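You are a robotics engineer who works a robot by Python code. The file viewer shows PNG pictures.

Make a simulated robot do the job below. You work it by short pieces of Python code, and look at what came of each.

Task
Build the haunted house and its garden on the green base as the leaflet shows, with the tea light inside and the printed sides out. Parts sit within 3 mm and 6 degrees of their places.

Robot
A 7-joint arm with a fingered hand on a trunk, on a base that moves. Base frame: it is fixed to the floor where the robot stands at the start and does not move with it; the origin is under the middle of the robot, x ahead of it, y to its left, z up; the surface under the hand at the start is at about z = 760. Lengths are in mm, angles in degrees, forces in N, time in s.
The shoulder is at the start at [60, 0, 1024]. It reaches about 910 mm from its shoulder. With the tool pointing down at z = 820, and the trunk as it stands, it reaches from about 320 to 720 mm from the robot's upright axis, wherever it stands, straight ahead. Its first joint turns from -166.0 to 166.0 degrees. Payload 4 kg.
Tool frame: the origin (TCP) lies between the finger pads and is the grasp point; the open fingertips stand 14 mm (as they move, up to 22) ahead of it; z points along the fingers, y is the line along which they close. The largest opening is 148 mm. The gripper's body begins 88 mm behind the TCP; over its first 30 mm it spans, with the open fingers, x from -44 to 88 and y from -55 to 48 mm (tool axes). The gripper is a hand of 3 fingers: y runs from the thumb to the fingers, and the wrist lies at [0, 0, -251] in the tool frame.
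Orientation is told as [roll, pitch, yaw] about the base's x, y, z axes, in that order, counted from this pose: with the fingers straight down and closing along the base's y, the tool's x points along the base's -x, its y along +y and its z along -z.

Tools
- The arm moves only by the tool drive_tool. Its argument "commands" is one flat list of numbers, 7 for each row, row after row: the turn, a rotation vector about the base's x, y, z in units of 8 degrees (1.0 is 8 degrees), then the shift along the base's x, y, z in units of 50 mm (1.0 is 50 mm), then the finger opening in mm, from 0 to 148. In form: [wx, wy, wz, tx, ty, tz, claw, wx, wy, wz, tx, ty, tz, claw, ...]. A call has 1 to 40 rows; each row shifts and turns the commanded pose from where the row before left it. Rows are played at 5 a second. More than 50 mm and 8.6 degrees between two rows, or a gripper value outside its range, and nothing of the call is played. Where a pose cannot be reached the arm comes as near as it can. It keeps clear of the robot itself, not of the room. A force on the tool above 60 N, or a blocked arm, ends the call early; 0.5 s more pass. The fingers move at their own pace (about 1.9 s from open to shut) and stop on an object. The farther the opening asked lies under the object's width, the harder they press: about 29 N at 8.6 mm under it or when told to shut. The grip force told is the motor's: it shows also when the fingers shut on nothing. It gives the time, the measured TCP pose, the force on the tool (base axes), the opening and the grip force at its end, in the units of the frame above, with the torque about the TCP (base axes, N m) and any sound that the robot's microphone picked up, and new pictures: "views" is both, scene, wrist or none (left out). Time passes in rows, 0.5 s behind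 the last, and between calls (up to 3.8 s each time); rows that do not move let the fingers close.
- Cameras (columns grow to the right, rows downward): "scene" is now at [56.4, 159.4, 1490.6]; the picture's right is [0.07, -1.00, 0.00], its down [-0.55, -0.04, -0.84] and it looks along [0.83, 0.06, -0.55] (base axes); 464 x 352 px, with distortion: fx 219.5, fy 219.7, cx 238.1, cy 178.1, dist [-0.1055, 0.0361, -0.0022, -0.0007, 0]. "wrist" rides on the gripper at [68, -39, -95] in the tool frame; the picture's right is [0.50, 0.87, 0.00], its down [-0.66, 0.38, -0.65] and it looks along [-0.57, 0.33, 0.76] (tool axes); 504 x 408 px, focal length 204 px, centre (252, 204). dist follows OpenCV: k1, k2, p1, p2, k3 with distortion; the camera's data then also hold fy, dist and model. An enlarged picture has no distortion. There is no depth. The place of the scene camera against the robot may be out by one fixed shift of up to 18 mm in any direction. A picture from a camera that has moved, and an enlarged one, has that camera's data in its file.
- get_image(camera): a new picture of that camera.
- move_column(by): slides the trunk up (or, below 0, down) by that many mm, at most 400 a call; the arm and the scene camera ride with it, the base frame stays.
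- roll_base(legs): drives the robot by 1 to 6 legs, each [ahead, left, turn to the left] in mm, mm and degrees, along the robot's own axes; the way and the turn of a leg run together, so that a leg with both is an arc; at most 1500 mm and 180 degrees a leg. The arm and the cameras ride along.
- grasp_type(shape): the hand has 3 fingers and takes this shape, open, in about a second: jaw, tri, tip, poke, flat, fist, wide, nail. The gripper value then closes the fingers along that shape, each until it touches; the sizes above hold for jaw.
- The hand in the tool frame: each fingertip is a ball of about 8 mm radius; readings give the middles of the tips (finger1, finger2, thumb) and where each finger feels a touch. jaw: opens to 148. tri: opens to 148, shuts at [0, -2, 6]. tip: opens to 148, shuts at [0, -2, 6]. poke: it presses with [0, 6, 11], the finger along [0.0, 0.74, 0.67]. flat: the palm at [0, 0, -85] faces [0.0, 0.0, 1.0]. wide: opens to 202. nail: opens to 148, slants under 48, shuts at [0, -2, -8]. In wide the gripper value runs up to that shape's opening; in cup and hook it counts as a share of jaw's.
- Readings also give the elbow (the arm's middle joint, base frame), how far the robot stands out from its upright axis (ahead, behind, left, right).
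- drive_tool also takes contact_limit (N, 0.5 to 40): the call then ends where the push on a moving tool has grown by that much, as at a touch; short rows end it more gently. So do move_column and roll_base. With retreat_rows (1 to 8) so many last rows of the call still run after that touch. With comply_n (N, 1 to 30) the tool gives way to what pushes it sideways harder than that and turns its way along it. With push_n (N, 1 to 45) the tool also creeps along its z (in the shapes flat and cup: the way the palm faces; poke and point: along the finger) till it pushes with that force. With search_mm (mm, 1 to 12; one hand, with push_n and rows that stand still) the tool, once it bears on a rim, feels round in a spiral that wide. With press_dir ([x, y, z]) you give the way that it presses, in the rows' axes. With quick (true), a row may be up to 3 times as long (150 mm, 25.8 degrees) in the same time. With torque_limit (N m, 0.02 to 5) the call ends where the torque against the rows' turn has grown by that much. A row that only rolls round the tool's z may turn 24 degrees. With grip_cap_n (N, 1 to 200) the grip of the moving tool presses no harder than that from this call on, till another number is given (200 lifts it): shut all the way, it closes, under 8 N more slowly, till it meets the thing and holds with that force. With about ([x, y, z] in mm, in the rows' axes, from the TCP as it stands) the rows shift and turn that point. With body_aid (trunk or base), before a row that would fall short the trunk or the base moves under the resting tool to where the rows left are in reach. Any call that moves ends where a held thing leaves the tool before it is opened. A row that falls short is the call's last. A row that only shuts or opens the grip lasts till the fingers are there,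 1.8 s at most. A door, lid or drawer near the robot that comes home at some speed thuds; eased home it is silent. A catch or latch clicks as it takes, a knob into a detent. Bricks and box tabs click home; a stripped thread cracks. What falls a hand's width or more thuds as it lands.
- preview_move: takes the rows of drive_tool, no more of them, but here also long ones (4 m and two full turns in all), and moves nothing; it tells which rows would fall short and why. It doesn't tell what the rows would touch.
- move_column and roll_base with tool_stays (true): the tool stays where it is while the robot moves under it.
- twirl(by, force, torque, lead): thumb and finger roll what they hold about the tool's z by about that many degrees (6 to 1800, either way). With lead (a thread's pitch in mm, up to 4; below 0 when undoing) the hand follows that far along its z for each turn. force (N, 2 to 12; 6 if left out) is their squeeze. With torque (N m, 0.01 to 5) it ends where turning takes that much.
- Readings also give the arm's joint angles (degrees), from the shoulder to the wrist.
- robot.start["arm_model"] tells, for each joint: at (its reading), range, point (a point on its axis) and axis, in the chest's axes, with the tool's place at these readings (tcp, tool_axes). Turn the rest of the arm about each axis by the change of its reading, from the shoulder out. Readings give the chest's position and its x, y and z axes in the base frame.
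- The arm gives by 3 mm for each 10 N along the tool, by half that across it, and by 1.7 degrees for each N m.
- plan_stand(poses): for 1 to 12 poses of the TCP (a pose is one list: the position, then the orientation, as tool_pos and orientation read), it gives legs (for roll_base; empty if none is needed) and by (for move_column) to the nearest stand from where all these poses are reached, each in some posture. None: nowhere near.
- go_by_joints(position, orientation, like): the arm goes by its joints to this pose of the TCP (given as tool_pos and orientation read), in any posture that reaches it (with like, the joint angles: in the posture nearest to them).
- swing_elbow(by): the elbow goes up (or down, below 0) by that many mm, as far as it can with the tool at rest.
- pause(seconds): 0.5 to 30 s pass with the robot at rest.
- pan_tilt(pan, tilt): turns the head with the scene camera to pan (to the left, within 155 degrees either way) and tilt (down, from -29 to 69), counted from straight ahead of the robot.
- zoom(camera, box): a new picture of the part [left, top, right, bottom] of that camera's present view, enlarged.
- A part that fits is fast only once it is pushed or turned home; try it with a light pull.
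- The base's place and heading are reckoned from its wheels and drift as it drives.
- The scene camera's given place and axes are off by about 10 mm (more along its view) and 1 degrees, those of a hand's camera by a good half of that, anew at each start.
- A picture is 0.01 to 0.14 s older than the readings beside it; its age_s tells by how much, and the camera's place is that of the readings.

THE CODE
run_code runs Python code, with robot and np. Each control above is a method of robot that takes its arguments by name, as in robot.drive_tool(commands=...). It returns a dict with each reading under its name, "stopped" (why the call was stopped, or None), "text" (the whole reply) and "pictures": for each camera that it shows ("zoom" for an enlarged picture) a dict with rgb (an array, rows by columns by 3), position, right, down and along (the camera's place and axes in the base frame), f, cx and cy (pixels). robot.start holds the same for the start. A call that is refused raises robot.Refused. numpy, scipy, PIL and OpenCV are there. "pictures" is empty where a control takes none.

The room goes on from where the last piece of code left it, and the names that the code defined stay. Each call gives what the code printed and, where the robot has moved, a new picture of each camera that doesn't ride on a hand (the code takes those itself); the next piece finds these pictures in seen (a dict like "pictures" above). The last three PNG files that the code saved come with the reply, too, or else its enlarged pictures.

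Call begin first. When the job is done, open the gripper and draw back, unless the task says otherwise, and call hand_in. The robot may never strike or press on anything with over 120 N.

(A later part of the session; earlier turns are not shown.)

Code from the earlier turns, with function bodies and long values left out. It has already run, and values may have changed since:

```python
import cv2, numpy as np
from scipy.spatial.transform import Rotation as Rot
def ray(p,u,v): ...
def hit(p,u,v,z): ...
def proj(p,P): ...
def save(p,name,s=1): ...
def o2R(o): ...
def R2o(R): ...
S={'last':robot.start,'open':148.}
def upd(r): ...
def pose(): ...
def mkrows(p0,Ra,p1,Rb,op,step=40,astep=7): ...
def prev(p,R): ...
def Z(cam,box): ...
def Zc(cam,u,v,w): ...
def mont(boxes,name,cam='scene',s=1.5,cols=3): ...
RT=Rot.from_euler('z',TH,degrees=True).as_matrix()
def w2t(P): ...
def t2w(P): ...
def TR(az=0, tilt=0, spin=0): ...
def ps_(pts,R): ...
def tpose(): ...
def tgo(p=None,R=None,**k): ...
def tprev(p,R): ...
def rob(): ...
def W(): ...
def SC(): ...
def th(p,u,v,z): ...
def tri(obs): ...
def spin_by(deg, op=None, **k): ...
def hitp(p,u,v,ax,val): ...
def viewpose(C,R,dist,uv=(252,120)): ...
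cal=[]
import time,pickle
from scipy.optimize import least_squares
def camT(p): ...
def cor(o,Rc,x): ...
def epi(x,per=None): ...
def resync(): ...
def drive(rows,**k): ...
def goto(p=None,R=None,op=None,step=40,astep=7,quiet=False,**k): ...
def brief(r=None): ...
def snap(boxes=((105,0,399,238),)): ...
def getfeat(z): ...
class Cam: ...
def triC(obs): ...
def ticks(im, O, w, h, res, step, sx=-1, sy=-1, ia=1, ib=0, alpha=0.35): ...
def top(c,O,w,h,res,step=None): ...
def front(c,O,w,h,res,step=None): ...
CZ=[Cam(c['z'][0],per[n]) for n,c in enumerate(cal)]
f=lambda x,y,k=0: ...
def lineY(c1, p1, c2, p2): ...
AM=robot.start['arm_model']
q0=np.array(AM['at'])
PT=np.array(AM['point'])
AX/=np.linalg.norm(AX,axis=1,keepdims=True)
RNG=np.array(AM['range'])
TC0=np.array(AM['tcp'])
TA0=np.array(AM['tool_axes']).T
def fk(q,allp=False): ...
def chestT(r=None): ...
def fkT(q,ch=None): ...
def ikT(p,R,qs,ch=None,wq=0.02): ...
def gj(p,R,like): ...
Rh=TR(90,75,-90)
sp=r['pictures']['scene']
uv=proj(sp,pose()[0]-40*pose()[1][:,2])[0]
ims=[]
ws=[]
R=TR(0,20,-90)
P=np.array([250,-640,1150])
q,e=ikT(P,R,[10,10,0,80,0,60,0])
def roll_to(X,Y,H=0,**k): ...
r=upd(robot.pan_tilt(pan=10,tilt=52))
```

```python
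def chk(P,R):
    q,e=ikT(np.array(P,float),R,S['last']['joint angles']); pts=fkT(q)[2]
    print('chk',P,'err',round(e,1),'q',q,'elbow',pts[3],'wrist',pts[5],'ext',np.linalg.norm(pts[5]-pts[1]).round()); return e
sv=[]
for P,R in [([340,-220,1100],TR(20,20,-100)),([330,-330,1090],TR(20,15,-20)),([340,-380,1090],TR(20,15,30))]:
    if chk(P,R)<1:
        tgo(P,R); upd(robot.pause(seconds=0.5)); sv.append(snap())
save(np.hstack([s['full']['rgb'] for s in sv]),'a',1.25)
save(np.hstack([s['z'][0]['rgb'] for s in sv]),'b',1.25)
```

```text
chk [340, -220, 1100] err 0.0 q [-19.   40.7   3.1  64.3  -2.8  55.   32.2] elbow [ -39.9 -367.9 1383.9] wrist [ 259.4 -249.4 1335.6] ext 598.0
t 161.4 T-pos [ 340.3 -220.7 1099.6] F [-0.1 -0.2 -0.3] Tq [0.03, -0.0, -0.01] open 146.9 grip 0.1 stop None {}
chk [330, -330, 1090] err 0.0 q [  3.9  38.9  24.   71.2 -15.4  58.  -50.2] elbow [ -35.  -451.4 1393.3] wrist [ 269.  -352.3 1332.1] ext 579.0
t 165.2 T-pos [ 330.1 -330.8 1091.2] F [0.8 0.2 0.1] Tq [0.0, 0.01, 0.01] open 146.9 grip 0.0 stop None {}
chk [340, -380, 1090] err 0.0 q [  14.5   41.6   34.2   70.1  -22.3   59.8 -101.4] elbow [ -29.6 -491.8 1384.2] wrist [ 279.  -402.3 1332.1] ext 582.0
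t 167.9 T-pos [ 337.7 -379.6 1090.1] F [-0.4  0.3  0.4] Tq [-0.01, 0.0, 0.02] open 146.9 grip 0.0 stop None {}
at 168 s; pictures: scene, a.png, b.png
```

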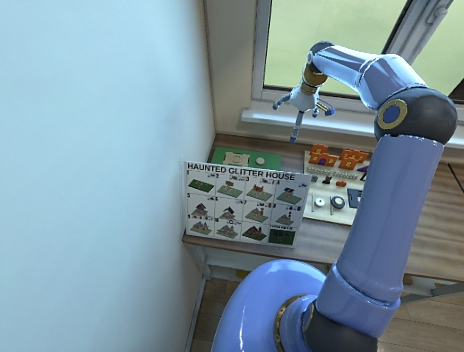

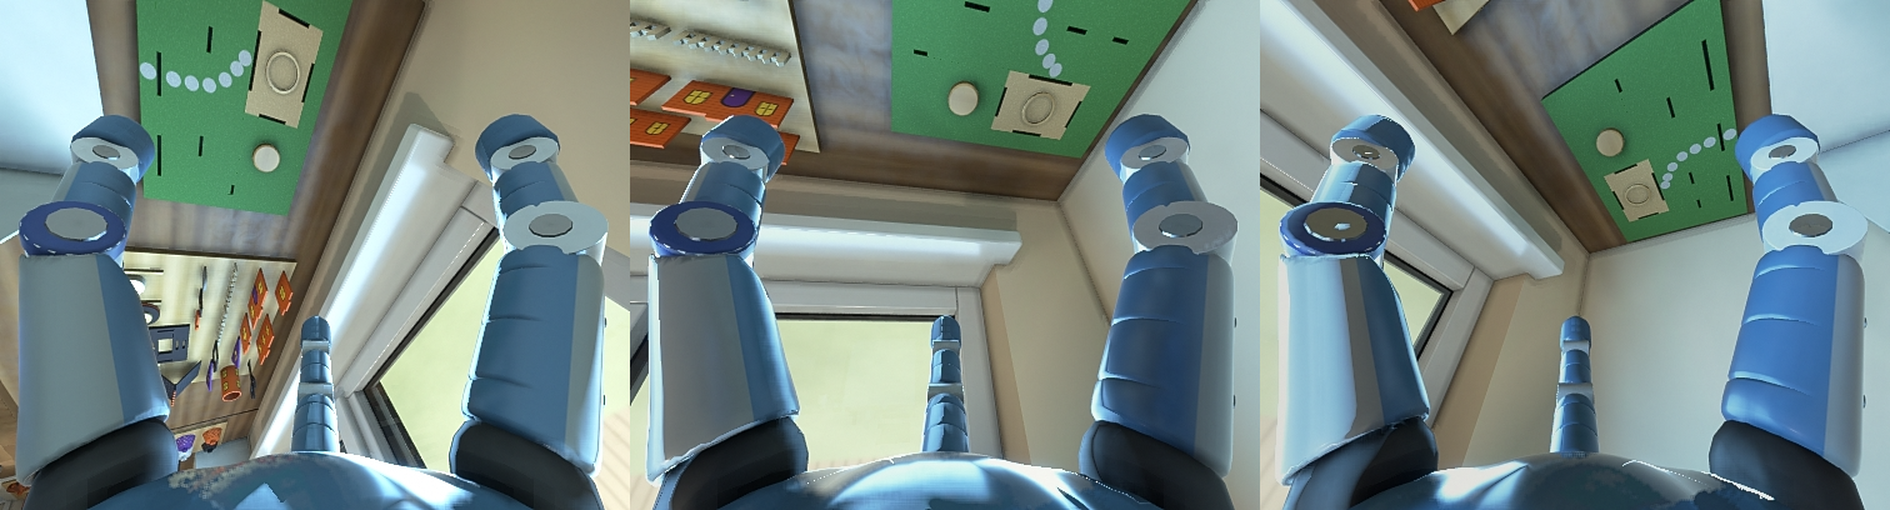

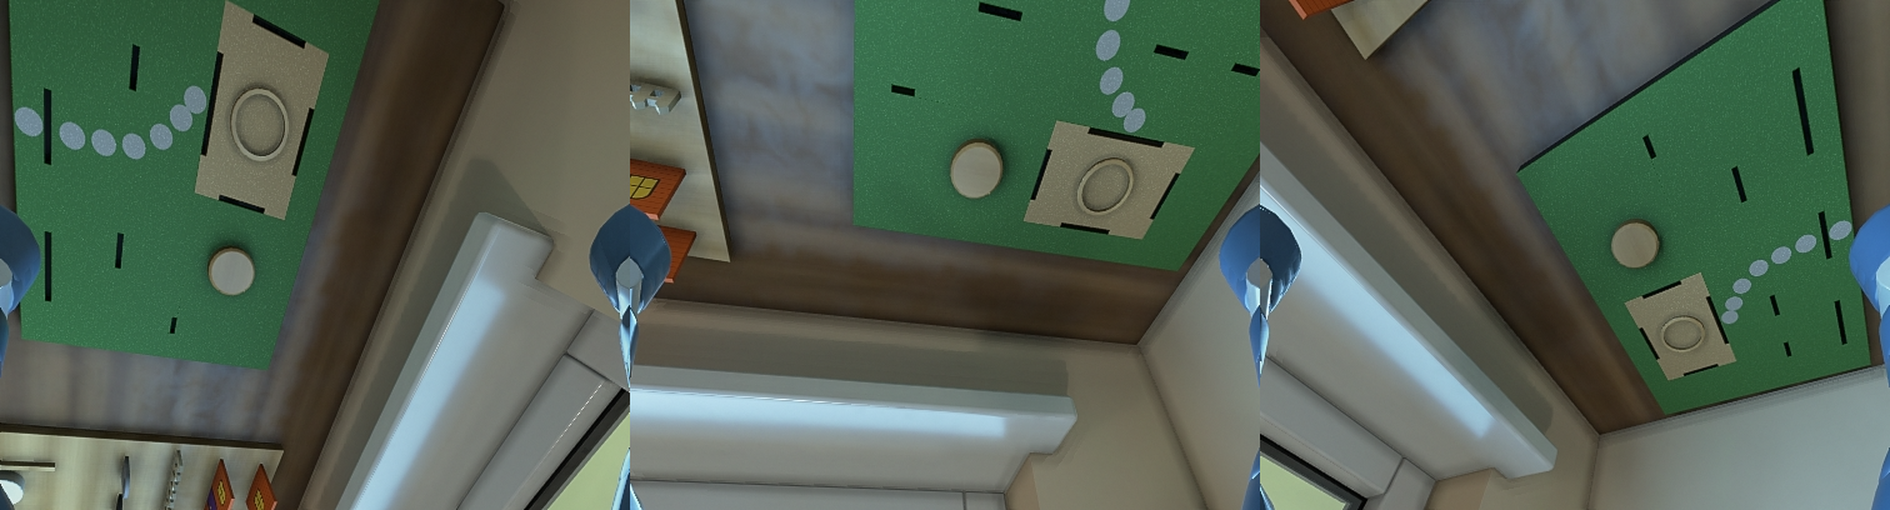

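```python
cz=[Cam(s['z'][0]) for s in sv]; cf=[Cam(s['full']) for s in sv]
g=lambda k,x,y:(cz[k],(x-630*k)/1.25,y/1.25)
print('floor corner BR',triC([g(0,285,219),g(1,1024,221),g(2,1625,302)]))
print('floor corner FL',triC([g(1,1056,121),g(0,195,192),g(2,1701,272)]))
print('base BR',triC([g(0,266,369),g(1,853,225),g(2,1518,171)]))
print('base BL',triC([g(1,1178,270),g(2,1664,414)]))
print('room corner',triC([g(1,1138,346),g(2,1599,434),g(0,504,5)]))
print('sill corner',triC([g(0,481,213),g(1,1071,398),g(2,1556,452)]))
print('boss',triC([g(0,232,272),g(1,976,170),g(2,1634,245)]))
save(np.hstack([top(cz[k],[385,-215,776],380,300,1.65,50) for k in (0,1,2)]),'m')
```

```text
floor corner BR (array([ 434.9, -223.7,  777.6]), [0.19, 1.12, 1.25])
floor corner FL (array([ 354.6, -224.6,  778.5]), [1.09, 0.42, 0.73])
base BR (array([ 460.6, -377.1,  778.7]), [0.84, 2.29, 1.59])
base BL (array([466.8, -39.1, 767.7]), [0.03, 0.03])
room corner (array([580.7, -16.8, 757.1]), [2.88, 1.81, 1.64])
sill corner (array([ 532.5, -161.7,  903. ]), [0.21, 0.56, 0.39])
boss (array([ 397.1, -278.9,  784.9]), [0.3, 0.44, 0.33])
at 168 s; pictures: m.png
```

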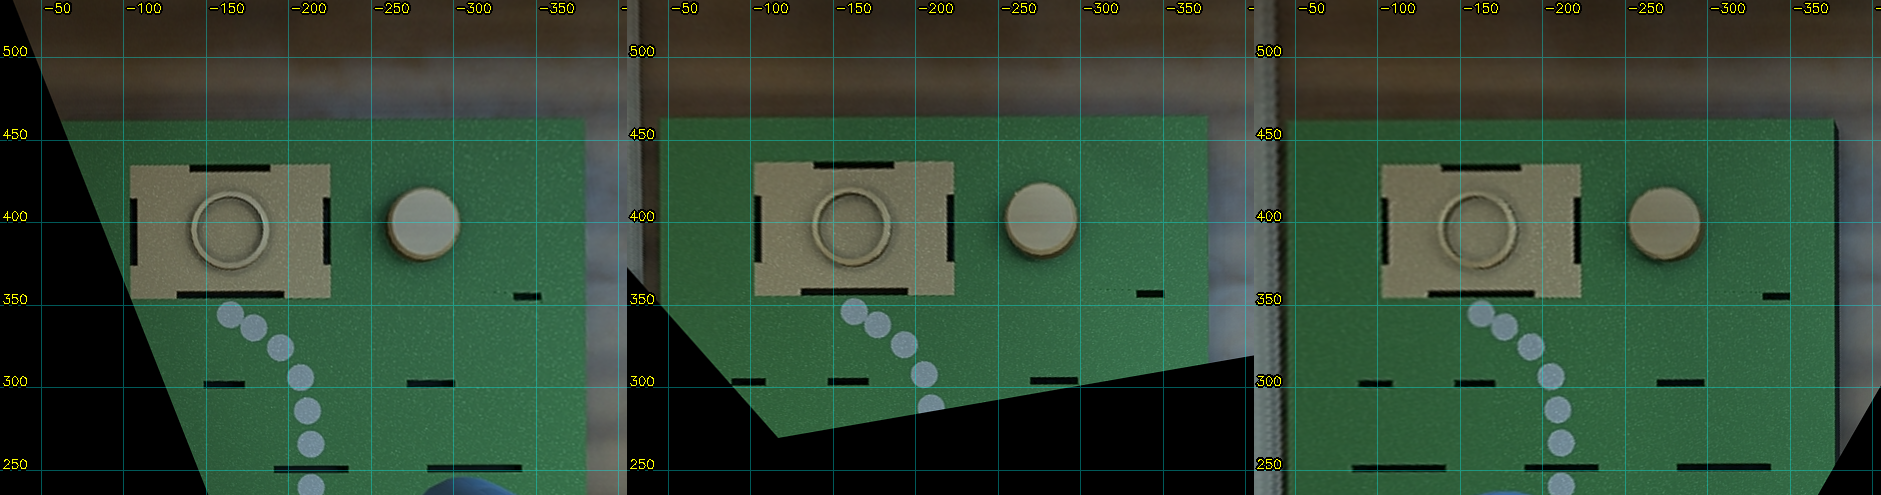

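```python
O=[400,-540,776]
ims=[top(c,O,200,280,2.2,20) for c in (CZ[22],CZ[24],cz[1],cz[0])]
save(np.hstack(ims),'m')
```

```text
at 168 s; pictures: m.png
```

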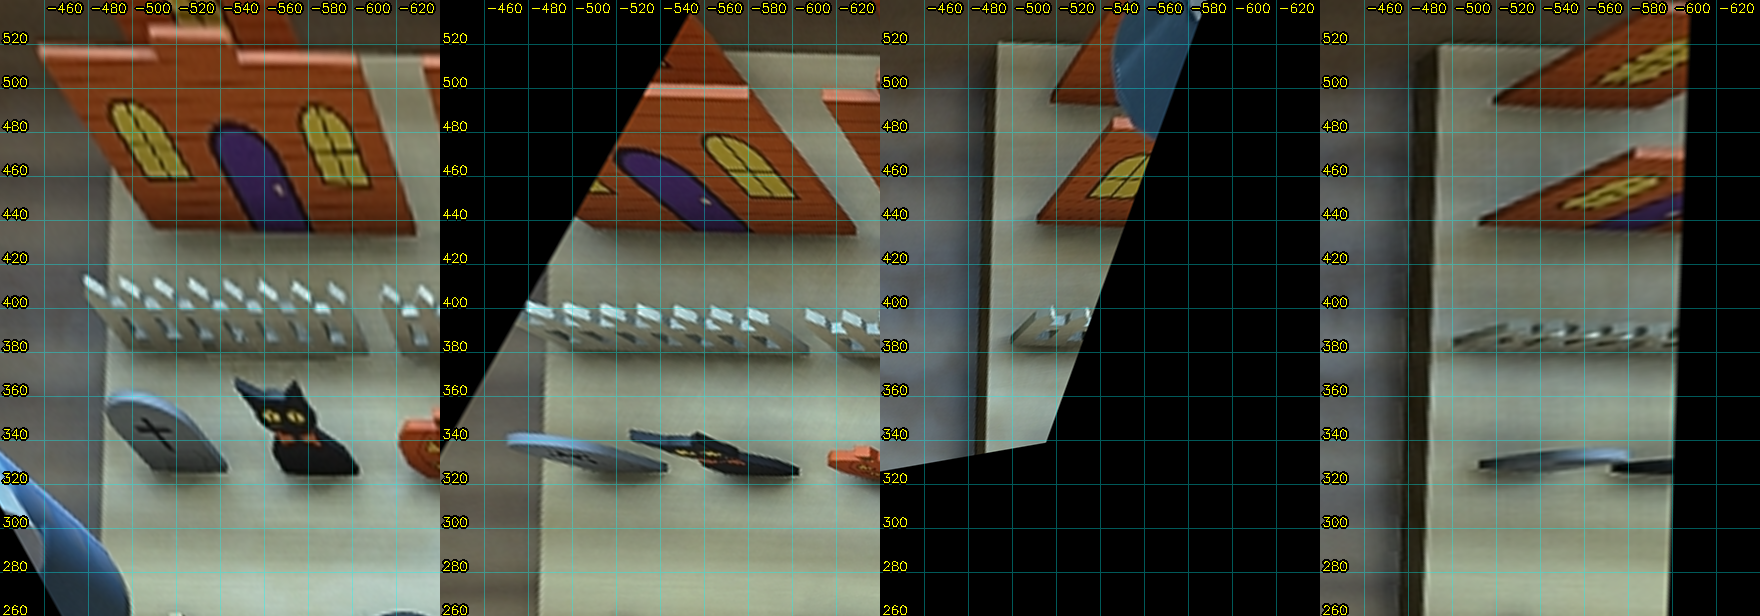

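```python
tgo([300,-400,1090],TR(20,15,0),quiet=True)
r=roll_to(-320,-368)
r=roll_to(-296,-368)
for P,R in [([350,-300,950],TR(20,10,0)),([380,-200,930],TR(20,15,-90)),([350,-150,930],TR(30,15,-90))]:
    chk(P,R)
```

```text
robot (array([-323. , -361.6]), -0.30000000000001137) stop None [716.0, 352.0, 339.0, 322.0] tool [ 310.3 -312.8 1091.5]
robot (array([-297.7, -372.3]), 0.29999999999999716) stop None [716.0, 340.0, 338.0, 324.0] tool [ 336.7 -317.2 1091.3]
chk [350, -300, 950] err 0.0 q [  8.6  48.   22.7  80.7 -20.2  45.3 -71. ] elbow [  35.2 -396.7 1352.6] wrist [ 309.1 -315.  1196.9] ext 550.0
chk [380, -200, 930] err 0.0 q [-14.8  52.6  -0.   72.5   2.1  40.   13.6] elbow [  42.9 -296.  1328.1] wrist [ 319.  -222.3 1172.1] ext 575.0
chk [350, -150, 930] err 0.0 q [-19.4  50.5   0.1  76.6   4.3  38.2  16.5] elbow [  30.1 -276.2 1338.4] wrist [ 293.8 -182.6 1172.1] ext 563.0
at 173 s; pictures: scene
```

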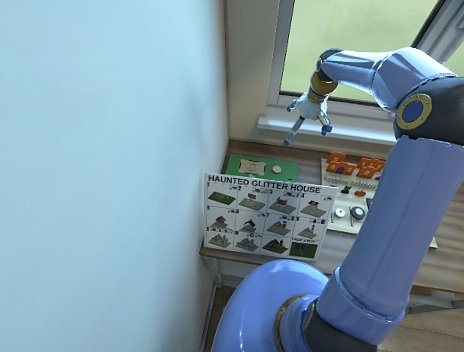

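```python
tgo([330,-250,1090],TR(0,10,-90),quiet=True)
lv=[]
for P,R in [([330,-220,1090],TR(0,0,-170)),([300,-420,1100],TR(0,0,-200))]:
    if chk(P,R)<1:
        tgo(P,R); upd(robot.pause(seconds=0.5)); lv.append(snap([]))
save(np.hstack([s['full']['rgb'] for s in lv]),'a',1.8)
```

```text
chk [330, -220, 1090] err 0.0 q [-18.1  44.5  -6.9  56.7   4.9  79.   92.4] elbow [  13.7 -292.9 1366.9] wrist [ 329.9 -220.1 1340.7] ext 615.0
t 178.6 T-pos [ 331.3 -218.  1090.9] F [ 0.4 -0.1  0.2] Tq [0.0, 0.0, 0.0] open 146.9 grip 0.1 stop None {}
chk [300, -420, 1100] err 0.0 q [ -5.6  35.  -17.9  73.1  10.6  73.5  97.9] elbow [ -14.7 -359.6 1408.1] wrist [ 299.9 -420.  1350.7] ext 574.0
t 180.7 T-pos [ 302.6 -416.8 1102.7] F [-0.6  0.8  0.2] Tq [-0.04, -0.0, -0.01] open 146.9 grip 0.0 stop None {}
at 181 s; pictures: scene, a.png
```

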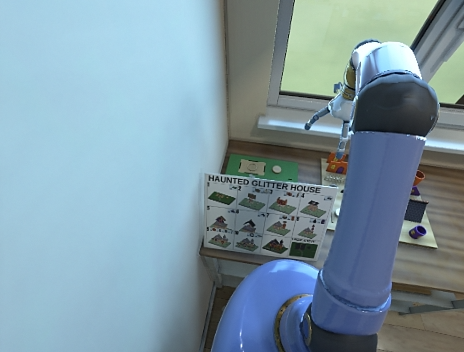

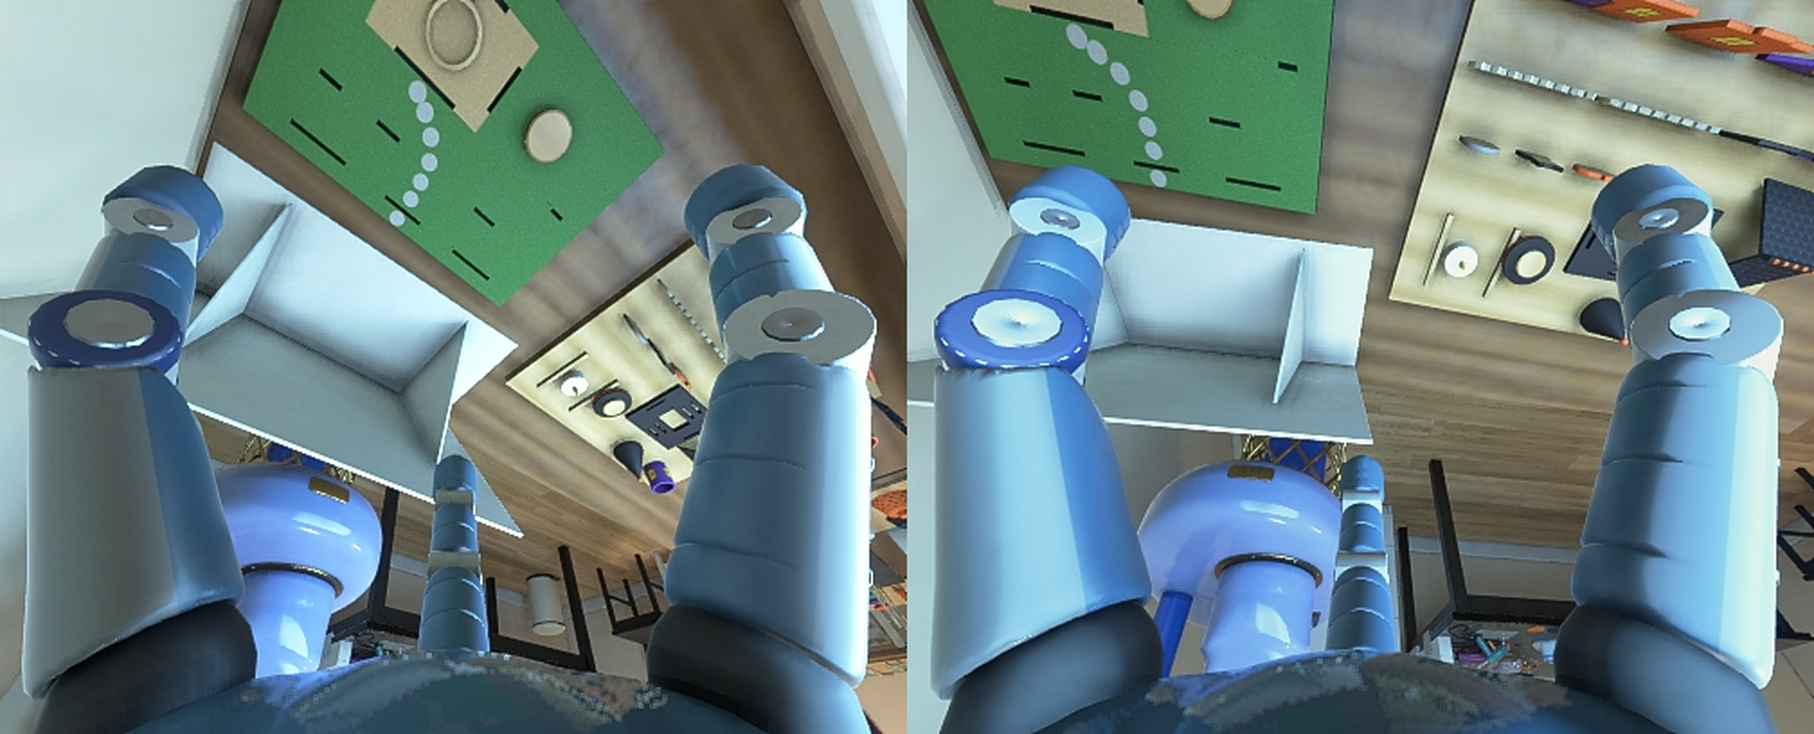

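```python
l1,l2=Cam(lv[0]['full']),Cam(lv[1]['full'])
print('top right',triC([(l1,523/1.8,537/1.8),(l2,(1373-907)/1.8,443/1.8)]))
print('foot right',triC([(l1,517/1.8,345/1.8),(l2,(1371-907)/1.8,249/1.8)]))
print('top line',lineY(l1,(200/1.8,412/1.8),l2,((1120-907)/1.8,422/1.8)), l1.hit(1,330/1.8,1025))
print('tray fl',triC([(l1,505/1.8,378/1.8),(l2,(1390-907)/1.8,298/1.8)]))
tgo([350,-300,1090],TR(0,10,-90),quiet=True)
bv=[]
for P,R in [([380,-200,930],TR(20,15,-90)),([360,-150,920],TR(30,12,-110)),([340,-260,920],TR(20,10,-30)),([370,-290,920],TR(20,10,30))]:
    if chk(P,R)<1:
        tgo(P,R); upd(robot.pause(seconds=0.5)); bv.append(snap([(105,0,399,238),(105,0,255,121),(250,0,400,121),(120,100,270,221),(240,100,390,221)]))
save(np.vstack([np.hstack([s['full']['rgb'] for s in bv[i:i+2]]) for i in (0,2)]),'a',1.5)
```

```text
top right (array([ 158.1, -450.2, 1026.9]), [0.94, 0.94])
foot right (array([ 199.7, -444.2,  768.2]), [0.66, 0.66])
top line [ 163.  1038.8] [ 141.4  -56.2 1025. ]
tray fl (array([ 136.3, -483.2,  760.6]), [2.89, 2.89])
chk [380, -200, 930] err 0.0 q [-11.6  52.6   5.6  72.6  -4.7  40.   17.8] elbow [  46.4 -308.5 1327.8] wrist [ 319.  -222.3 1172.1] ext 575.0
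t 187.0 T-pos [ 379.8 -201.5  932.3] F [ 0.  -0.8  0. ] Tq [0.0, -0.02, 0.03] open 146.9 grip 0.0 stop None {}
chk [360, -150, 920] err 0.0 q [-18.2  54.9   2.   69.2   0.9  44.1  38.8] elbow [  44.4 -276.3 1316.2] wrist [ 314.8 -176.2 1165.2] ext 585.0
t 188.6 T-pos [ 358.7 -148.6  922.8] F [-1.   0.2 -0.4] Tq [-0.01, 0.0, 0.02] open 146.9 grip 0.0 stop None {}
chk [340, -260, 920] err 0.0 q [  3.   49.9  20.3  82.6 -20.8  41.1 -36. ] elbow [  43.2 -372.  1343.2] wrist [ 299.1 -275.  1166.9] ext 544.0
t 191.9 T-pos [ 340.9 -259.5  921.9] F [ 0.2  0.6 -0.4] Tq [0.01, 0.03, 0.0] open 146.9 grip 0.0 stop None {}
chk [370, -290, 920] err 0.0 q [ 12.5  56.7  33.   74.8 -34.   47.9 -93. ] elbow [  59.9 -415.  1313.1] wrist [ 329.1 -305.  1166.9] ext 569.0
t 194.6 T-pos [ 368.9 -289.2  922.4] F [ 0.3  0.4 -0.5] Tq [0.0, 0.01, 0.0] open 146.9 grip 0.1 stop None {}
at 195 s; pictures: scene, a.png
```

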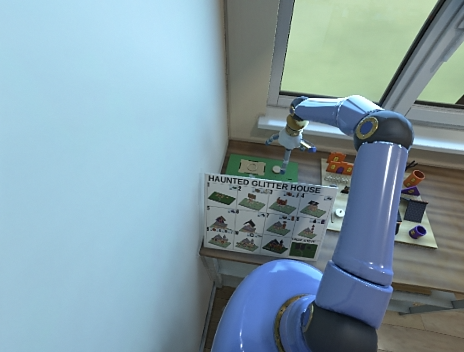

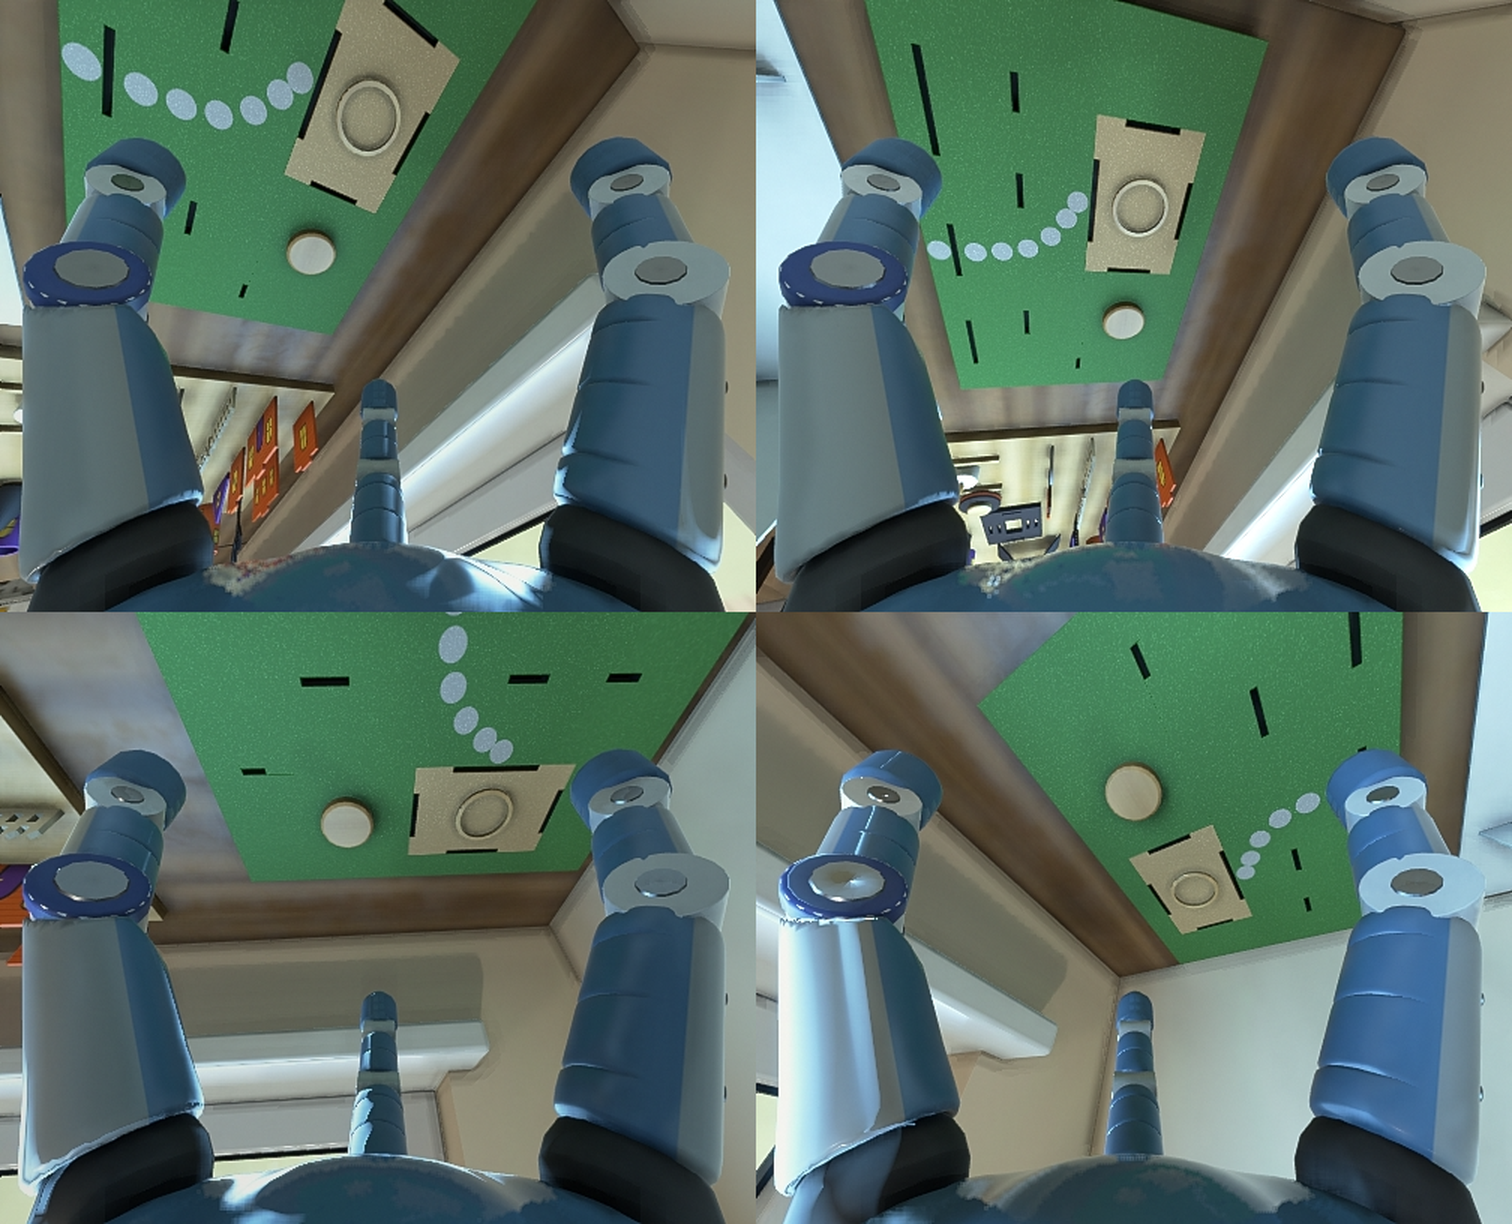

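```python
from scipy.ndimage import map_coordinates, gaussian_filter
def cams_of(sn): return [Cam(z) for z in sn['z']]
def fimg(c):
    if not hasattr(c,'fi'): c.fi=gaussian_filter(c.im.astype(np.float32),(0.7,0.7,0))
    return c.fi
def samp(segs,n=None,step=2.0,m=0.8):
    P=[];D=[];I=[]
    for k,(a,b) in enumerate(segs):
        a=np.array(a,float);b=np.array(b,float);L=np.linalg.norm(b-a)
        nn=n[k] if n is not None else max(2,int(L/step))
        mm=min(m/L,0.3); t=np.linspace(mm,1-mm,nn)
        P.append(a+t[:,None]*(b-a)); D.append(np.tile((b-a)/L,(nn,1))); I+= [k]*nn
    return np.vstack(P),np.vstack(D),np.array(I)
def search(c,P,D,wpx,thr=4,bias=0.5):
    uv=c.proj(P); t=c.proj(P+0.1*D)-uv; t/=np.linalg.norm(t,axis=1,keepdims=True)+1e-12; n=np.c_[-t[:,1],t[:,0]]
    H,Wd=c.im.shape[:2]; ok=(uv[:,0]>3)&(uv[:,0]<Wd-3)&(uv[:,1]>3)&(uv[:,1]<H-3)
    s=np.arange(-wpx-1,wpx+1.01,0.5); im=fimg(c); prof=0
    for o in (-1.5,0,1.5):
        xy=uv[:,None,:]+s[None,:,None]*n[:,None,:]+o*t[:,None,:]-0.5
        prof=prof+np.stack([map_coordinates(im[...,k],[xy[...,1],xy[...,0]],order=1,mode='nearest') for k in range(3)],-1)/3
    g=np.linalg.norm(prof[:,2:]-prof[:,:-2],axis=2); ss=s[1:-1]
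    gw=g*(1-bias*(ss/wpx)**2)
    loc=(g[:,1:-1]>=g[:,:-2])&(g[:,1:-1]>=g[:,2:])
    k=(gw[:,1:-1]*loc).argmax(1)+1; r=np.arange(len(k))
    a,b,d=g[r,k-1],g[r,k],g[r,k+1]
    off=ss[k]+0.5*np.clip(0.5*(a-d)/np.minimum(a-2*b+d,-1e-6),-1,1)
    ok&=(b>thr)&loc[r,k-1]
    return uv+off[:,None]*n,n,ok,b
def efit(views,model,x0,sig,widths=(3,1.5,0.8),step=2.0,percam=None,thr=4,maskf=None,verbose=True):
    # views: list of lists of Cam (one list per hand pose); model(x,iv)-> list of 3D segments; widths in mm
    x0=np.array(x0,float); sig=np.array(sig,float); nx=len(x0); nv=len(views)
    v=np.concatenate([x0,np.zeros(6*nv if percam is not None else 0)])
    ns=[[max(2,int(np.linalg.norm(np.subtract(b,a))/step)) for a,b in model(x0,iv)] for iv in range(nv)]
    def pts(v,iv):
        P,D,I=samp(model(v[:nx],iv),ns[iv])
        if percam is not None:
            p=v[nx+6*iv:nx+6*iv+6]; o=views[iv][0].o; Rr=Rot.from_rotvec(p[3:],degrees=True).as_matrix()
            P=(P-o-p[:3])@Rr+o; D=D@Rr
        return P,D,I
    for wmm in widths:
        obs=[]
        for iv,cs in enumerate(views):
            P,D,I=pts(v,iv)
            for c in cs:
                sc=c.f/np.median((P-c.o)@c.R[:,2])
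                uv,n,ok,b=search(c,P,D,max(1.5,wmm*sc),thr)
                if maskf is not None: ok&=maskf(c,uv)
                if ok.any(): obs.append((iv,c,np.where(ok)[0],uv[ok],n[ok],sc))
        def res(v,raw=False):
            PP=[pts(v,iv)[0] for iv in range(nv)]
            e=np.concatenate([((c.proj(PP[iv][ix])-uv)*n).sum(1)/sc for iv,c,ix,uv,n,sc in obs])
            if raw: return e
            fs=max(0.12,wmm/4)
            e=np.sign(e)*fs*np.sqrt(np.log1p((e/fs)**2))
            out=[e/0.3,(v[:nx]-x0)/sig]
            if percam is not None: out.append((v[nx:].reshape(nv,6)/np.array(percam)).ravel())
            return np.concatenate(out)
        sol=least_squares(res,v,max_nfev=20); v=sol.x
    e=res(v,True); sd=np.sqrt(np.diag(np.linalg.inv(sol.jac.T@sol.jac)))[:nx]
    if verbose: print('fit n',len(e),'med %.2f inl %.2f'%(np.median(abs(e)),np.mean(abs(e)<0.3)))
    return v[:nx],sd,v[nx:].reshape(-1,6)
def draw(c,segs,s=2,col=(0,255,255),im=None):
    if im is None: im=cv2.resize(c.im,None,fx=s,fy=s,interpolation=cv2.INTER_CUBIC)
    for a,b in segs:
        uv=c.proj(np.array([a,b]))*s-0.5
        if np.abs(uv).max()<9000: cv2.line(im,tuple((uv[0]*16).astype(int).tolist()),tuple((uv[1]*16).astype(int).tolist()),col,1,cv2.LINE_AA,4)
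    return im
def loop(P): return [(P[i],P[(i+1)%len(P)]) for i in range(len(P))]
def rect(x,y,a,b,z=0): return loop([np.array([x+i*a/2,y+j*b/2,z]) for i,j in ((-1,-1),(1,-1),(1,1),(-1,1))])
def xf(segs,p,R): 
    A=np.array(segs,float); return A@R.T+p
Rz=lambda a:Rot.from_euler('z',a,degrees=True).as_matrix()
Rx=lambda a:Rot.from_euler('x',a,degrees=True).as_matrix()
Ry=lambda a:Rot.from_euler('y',a,degrees=True).as_matrix()
SL=dict(back=(38,0,4.5,49),front=(-38,0,4.5,65),left=(0,58,41,4.5),right=(0,-58,41,4.5),tomb=(-93,64.5,4.5,20.5),cat=(-93,2.5,4.5,24.5),pump=(-93,-123,4.5,29),tree=(-40,-180,4.5,17),fenL=(-144,50,4.5,57),gate=(-144,-50,4.5,45),fenR=(-144,-149,4.5,57))
def bmodel0(x,iv): return xf(sum([rect(*s) for s in SL.values()],[]),x[:3],Rz(x[3]))
V=[[Cam(s['z'][0])] for s in bv]
x,sd,pc_=efit(V,bmodel0,[395,-163,777,0],[5,5,2,1],widths=(4,3,2,1),percam=[.6,.6,.6,.07,.07,.07]); print(x,sd,pc_)
save(np.vstack([np.hstack([draw(Cam(bv[i]['z'][0],pc_[i]),bmodel0(x,0),1.8) for i in (j,j+1)]) for j in (0,2)]),'a')
```

```text
fit n 1300 med 0.15 inl 0.72
[ 395.7 -163.1  778.6    0.3] [0.3 0.3 0.3 0. ] [[-0.  -0.1 -1.4 -0.   0.1 -0.1]
 [-0.1  0.9  1.2  0.2  0.1  0. ]
 [ 0.1  0.2 -0.5 -0.2  0.1 -0.1]
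 [ 0.  -1.   0.7 -0.2  0.1  0.1]]
at 195 s; pictures: a.png
```

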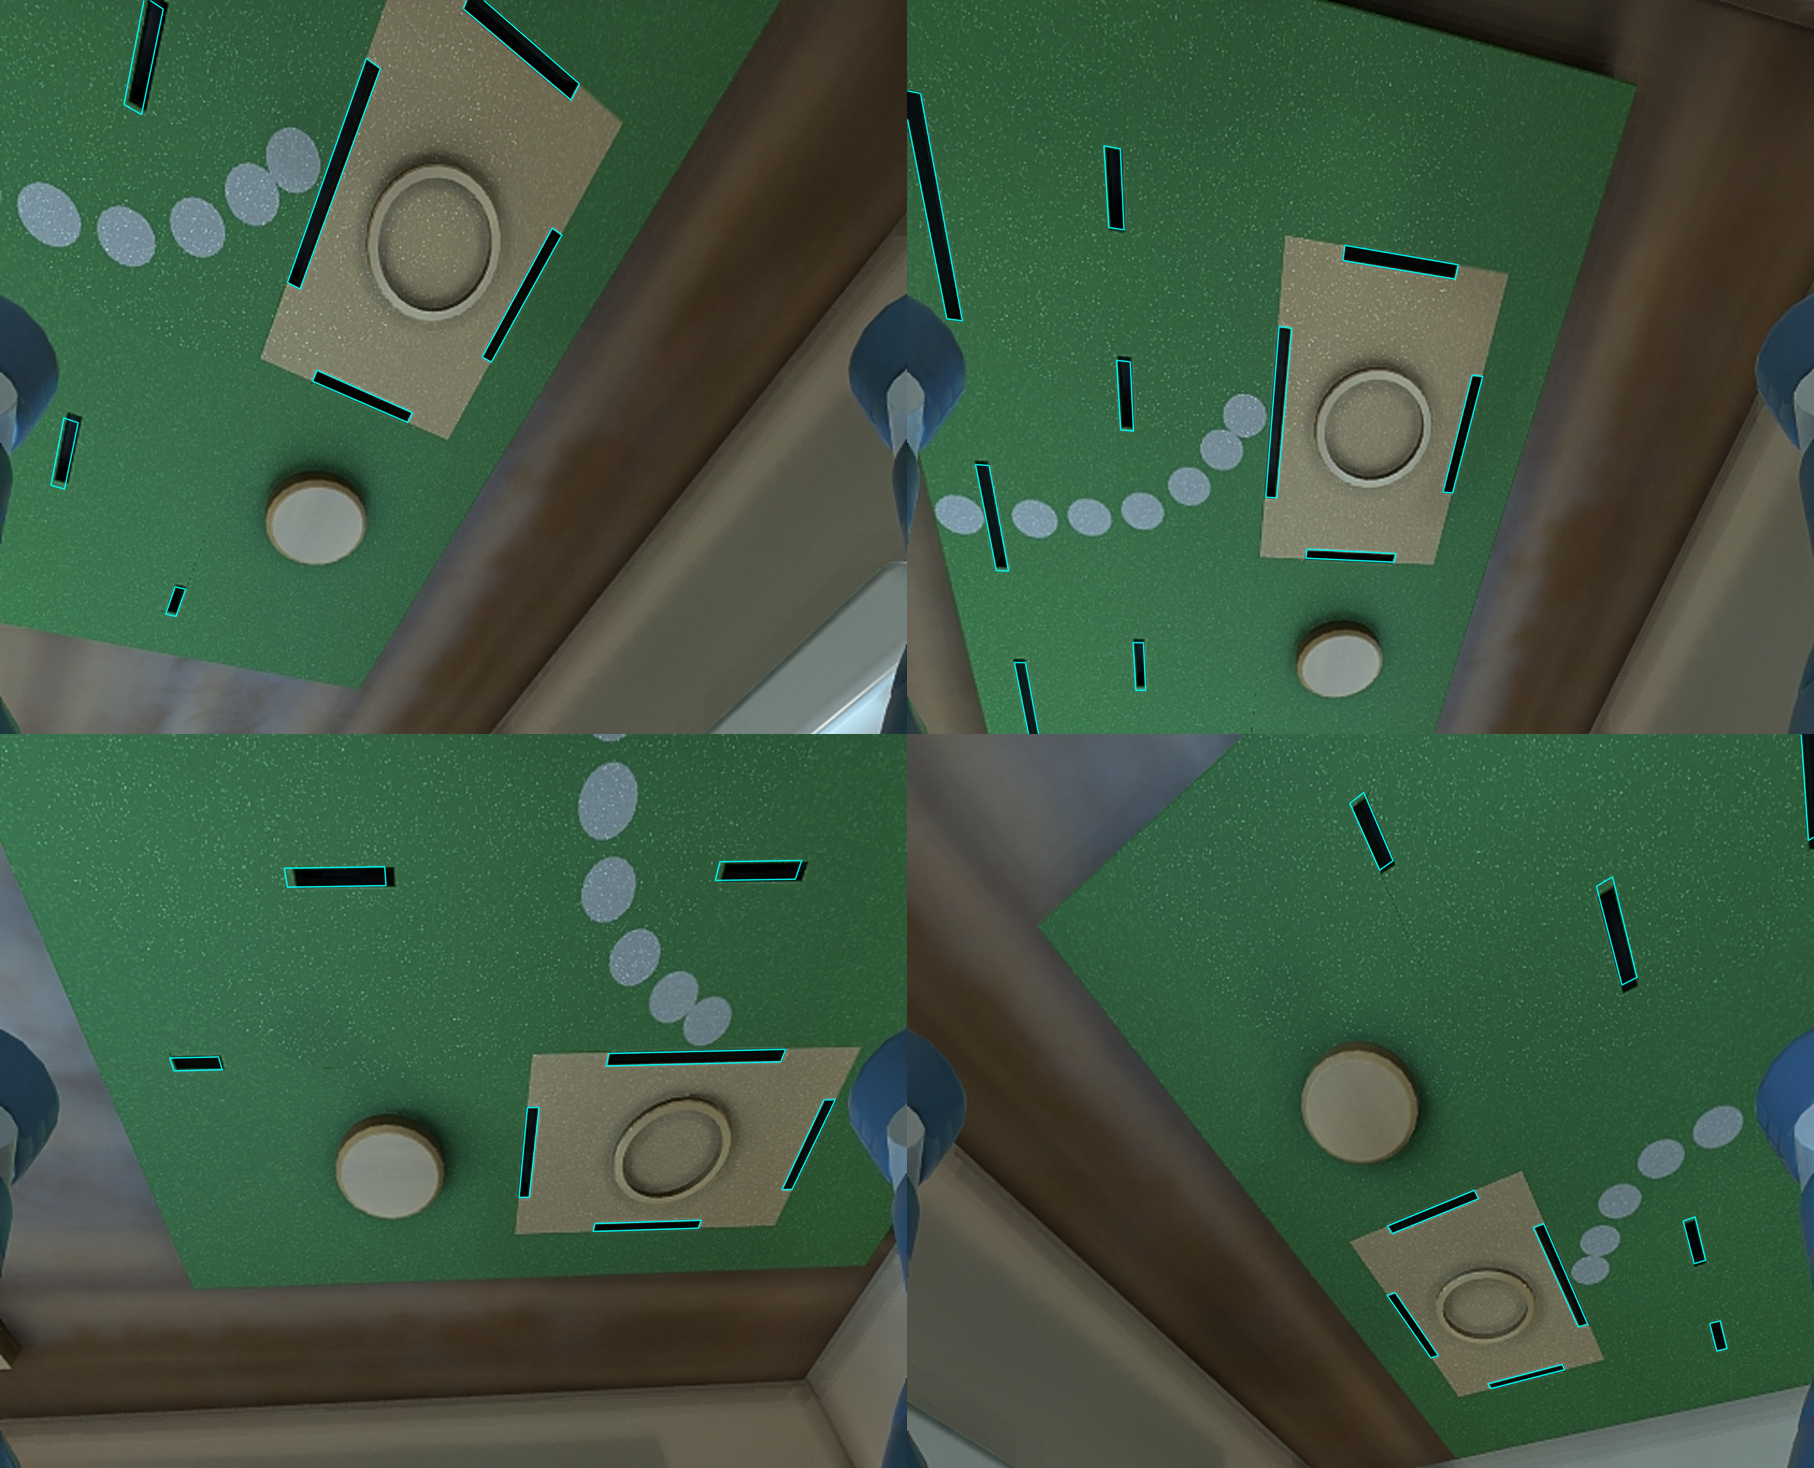

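```python
def circ(x,y,r,z=0,n=20,a0=0,a1=360):
    a=np.radians(np.linspace(a0,a1,n+1)); rr=r*(1+ (np.pi*(a1-a0)/360/n)**2/4)
    P=np.c_[x+rr*np.cos(a),y+rr*np.sin(a),np.full(n+1,z)]; return [(P[i],P[i+1]) for i in range(n)]
SL.update(pump=(-93,-120.5,4.5,29),gate=(-144,-48,4.5,45),fenR=(-144,-147,4.5,57),cat=(-93,3.5,4.5,24.5))
names=list(SL)
stones=[(-51,-1),(-59,-15),(-71,-31),(-89,-43),(-109,-47),(-129,-49),(-155,-49)]
def bmodel1(x,iv):
    segs=sum([rect(*x[4+4*k:8+4*k]) for k in range(len(names))],[])
    o=4+4*len(names)
    a,b=x[o],x[o+1]
    for i in (-1,1):
        for j in (-1,1):
            segs+=[(np.array([i*a,j*b,0]),np.array([i*a,j*35,0])),(np.array([i*a,j*b,0]),np.array([i*23,j*b,0]))]
    o+=2
    for k in range(2,7): segs+=circ(x[o+1+2*k],x[o+2+2*k],x[o],n=10)
    return xf(segs,x[:3],Rz(x[3]))
x0=np.concatenate([x,np.ravel([SL[n] for n in names]),[40.5,60.5],[8],np.ravel(stones)])
sig=np.concatenate([[3,3,2,1],np.ravel([[0.02,0.02,1,2] if n in('front',) else [2,2,1,2] if n not in('back',) else [2,0.02,1,2] for n in names]),[2,2,1],np.full(14,2)])
V=[[Cam(z) for z in s['z'][1:]] for s in bv]+[[Cam(s['z'][0])] for s in sv]
t0=time.time()
xb,sd,pc_=efit(V,bmodel1,x0,sig,widths=(2,1.5,0.8),step=3,percam=[.6,.6,.6,.07,.07,.07]); print(time.time()-t0)
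print(xb[:4].round(2).tolist(),pc_)
for k,n in enumerate(names): print(n,xb[4+4*k:8+4*k].round(2).tolist())
print(xb[48:])
save(np.hstack([top(V[0][3],[415,-163,xb[2]],70,70,9,10),top(V[1][2],[415,-123,xb[2]],70,70,9,10),top(V[3][3],[397,-279,xb[2]+8],70,70,9,10)]),'a')
```

```text
fit n 2810 med 0.05 inl 0.99
89.21551322937012
[395.31, -163.17, 779.06, 0.21] [[-0.7 -0.2 -0.7  0.  -0.  -0.1]
 [-0.5  1.2  0.7  0.1 -0.   0. ]
 [ 0.3 -0.7 -1.4  0.   0.   0. ]
 [-0.4 -1.2 -0.7  0.   0.  -0. ]
 [ 0.7  0.7  0.1  0.1 -0.1 -0. ]
 [-0.1  0.1  0.6  0.1  0.   0. ]
 [ 0.6  0.1  1.3  0.1 -0.   0. ]]
back [38.23, 0.0, 4.44, 48.7]
front [-37.99, 0.01, 4.45, 64.8]
left [0.05, 58.19, 40.64, 4.52]
right [0.08, -58.11, 40.66, 4.51]
tomb [-92.13, 64.17, 4.43, 20.8]
cat [-92.11, 4.03, 4.46, 24.79]
pump [-92.11, -120.19, 4.48, 28.8]
tree [-39.95, -178.34, 4.52, 16.81]
fenL [-143.19, 50.13, 4.42, 56.86]
gate [-143.25, -48.1, 4.41, 44.87]
fenR [-143.12, -146.27, 4.5, 56.92]
[  40.2   60.2    8.1  -51.    -1.   -59.   -15.   -70.   -30.   -88.1  -42.  -108.1  -46.  -128.1  -48.  -154.2  -48. ]
at 195 s; pictures: a.png
```

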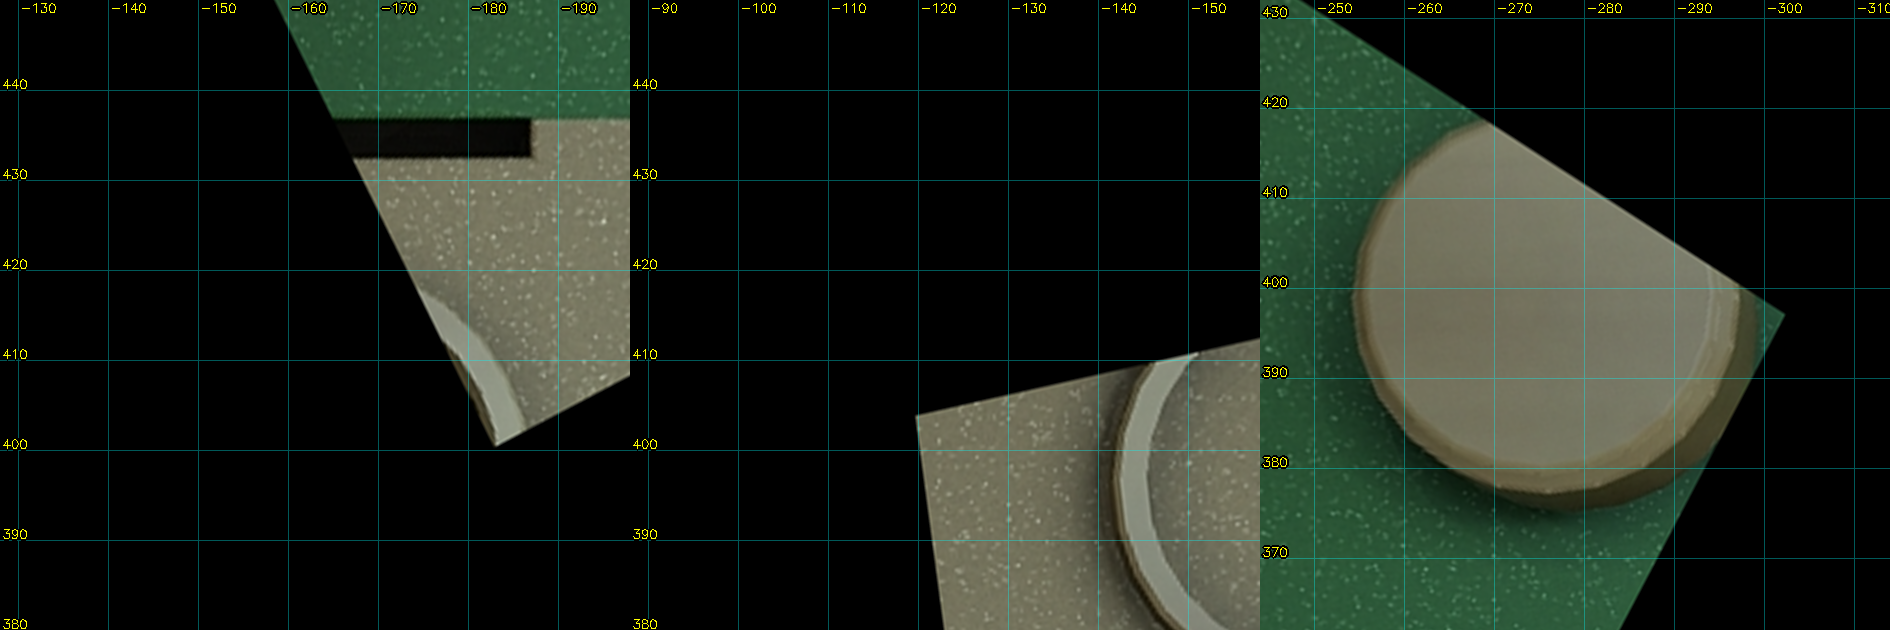

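```python
SL=dict(back=(38.1,0,4.45,48.7),front=(-38.05,0,4.45,64.7),left=(0,58.08,40.65,4.48),right=(0,-58.08,40.65,4.48),tomb=(-92.1,64.1,4.45,20.75),cat=(-92.1,4.0,4.45,24.75),pump=(-92.1,-120.1,4.45,28.75),tree=(-40,-178.15,4.45,16.75),fenL=(-143.15,50.05,4.45,56.8),gate=(-143.15,-48.05,4.45,44.8),fenR=(-143.15,-146.15,4.45,56.8))
def base_segs(skip=()):
    segs=sum([rect(*SL[n]) for n in SL if n not in skip],[])
    if 'floor' not in skip:
        a,b=40.2,60.2
        for i in (-1,1):
            for j in (-1,1): segs+=[(np.array([i*a,j*b,0]),np.array([i*a,j*35,0])),(np.array([i*a,j*b,0]),np.array([i*23,j*b,0]))]
    for sx,sy in [(-70.05,-30),(-88.1,-42),(-108.1,-46),(-128.1,-48.05),(-154.2,-48.05)]: segs+=circ(sx,sy,8.08,n=10)
    return np.array(segs)
def rfit(cs,segs,p0,R0_,sig,widths=(3,1.5,0.8),step=1.5,thr=4,maskf=None,verbose=True,piv=(0,0,0),ret=False):
    # rigid fit; sig = (3 shifts along table axes, 3 turns about table axes) about the local point piv
    P0,D0,I=samp(segs,step=step,m=0.5); piv=np.array(piv,float); sig=np.array(sig,float)
    c0=np.array(p0,float)+R0_@piv; P0=(P0-piv)@R0_.T; D0=D0@R0_.T; v=np.zeros(6)
    for wmm in widths:
        Rr=Rot.from_rotvec(v[3:],degrees=True).as_matrix(); P=P0@Rr.T+c0+v[:3]; D=D0@Rr.T; obs=[]
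        for c in cs:
            dep=(P-c.o)@c.R[:,2]; sc=c.f/np.median(dep)
            uv,n,ok,b=search(c,P,D,max(1.5,wmm*sc),thr)
            if maskf is not None: ok&=maskf(c,uv,P)
            if ok.any(): obs.append((c,np.where(ok)[0],uv[ok],n[ok],c.f/dep[ok]))
        def res(v,raw=False):
            P=P0@Rot.from_rotvec(v[3:],degrees=True).as_matrix().T+c0+v[:3]
            e=np.concatenate([((c.proj(P[ix])-uv)*n).sum(1)/sc for c,ix,uv,n,sc in obs])
            if raw: return e
            fs=max(0.1,wmm/4); e=np.sign(e)*fs*np.sqrt(np.log1p((e/fs)**2))
            return np.concatenate([e/0.3,v/sig])
        sol=least_squares(res,v,max_nfev=30,x_scale=np.minimum(sig,1)); v=sol.x
    e=res(v,True); sd=np.sqrt(np.diag(np.linalg.inv(sol.jac.T@sol.jac)))
    R=Rot.from_rotvec(v[3:],degrees=True).as_matrix()@R0_; p=c0+v[:3]-R@piv
    if verbose: print(' fit n',len(e),'med %.2f inl %.2f'%(np.median(abs(e)),np.mean(abs(e)<0.25)),'d',v.round(2).tolist(),'sd',sd.round(2).tolist())
    return p,R
BP=np.array([395.3,-163.2,778.8]); BR=Rz(0.2)
def camfix(cs,p,R,p_ref,R_ref):
    # move the cameras so that an object seen at (p,R) lies at its reference pose
    A=R_ref@R.T
    for c in cs: c.o=p_ref+A@(c.o-p); c.R=A@c.R
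V=[[Cam(z) for z in s['z']] for s in bv]
for cs in V:
    p,R=rfit(cs[1:],base_segs(),BP,BR,[3,3,3,.3,.3,.5]); camfix(cs,p,R,BP,BR)
def m2(x,iv): return xf(circ(x[0],x[1],x[2],x[4],24)+circ(x[0],x[1],x[3],x[4],24)+circ(x[5],x[6],x[7],x[8],24),BP,BR)
x2,sd,_=efit([cs[1:] for cs in V],m2,[0,0,20,23,3,3,-114,20,8],[1,1,1,1,2,2,2,1,2],widths=(1.5,1,0.6),step=2); print(x2.round(2).tolist(),sd.round(2).tolist())
save(np.hstack([draw(V[2][4],m2(x2,0),1.8),draw(V[2][3],m2(x2,0),1.8)]),'a')
tgo([330,-400,1100],TR(0,10,-60),quiet=True)
roll_to(-315,-380); roll_to(-315,-680); roll_to(-296,-680)
```

```text
fit n 641 med 0.06 inl 0.99 d [0.76, 0.45, 1.2, -0.01, 0.12, 0.11] sd [0.02, 0.03, 0.07, 0.07, 0.07, 0.01]
 fit n 867 med 0.06 inl 0.99 d [0.44, -1.46, -0.15, -0.09, -0.0, -0.01] sd [0.02, 0.03, 0.06, 0.05, 0.04, 0.01]
 fit n 756 med 0.06 inl 0.99 d [-0.32, 0.43, 1.86, -0.13, 0.01, -0.05] sd [0.04, 0.03, 0.07, 0.04, 0.05, 0.02]
 fit n 714 med 0.04 inl 0.99 d [0.51, 1.1, 1.14, -0.01, -0.02, 0.03] sd [0.02, 0.05, 0.05, 0.03, 0.04, 0.01]
fit n 818 med 0.07 inl 0.85
[0.03, 0.05, 19.9, 22.93, 3.97, 2.39, -114.3, 19.32, 10.14] [0.03, 0.02, 0.02, 0.02, 0.05, 0.07, 0.05, 0.04, 0.1]
robot (array([-314.6, -378.8]), -0.10000000000000853) stop None [709.0, 350.0, 339.0, 326.0] tool [ 312.1 -410.7 1100.9]
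robot (array([-313.9, -683.8]), -0.20000000000000284) stop None [709.0, 350.0, 338.0, 327.0] tool [ 310.4 -712.5 1100.6]
robot (array([-293.5, -676.3]), 0.0) stop None [709.0, 354.0, 338.0, 326.0] tool [ 329.5 -704.8 1101.1]
at 203 s; pictures: scene, a.png
```

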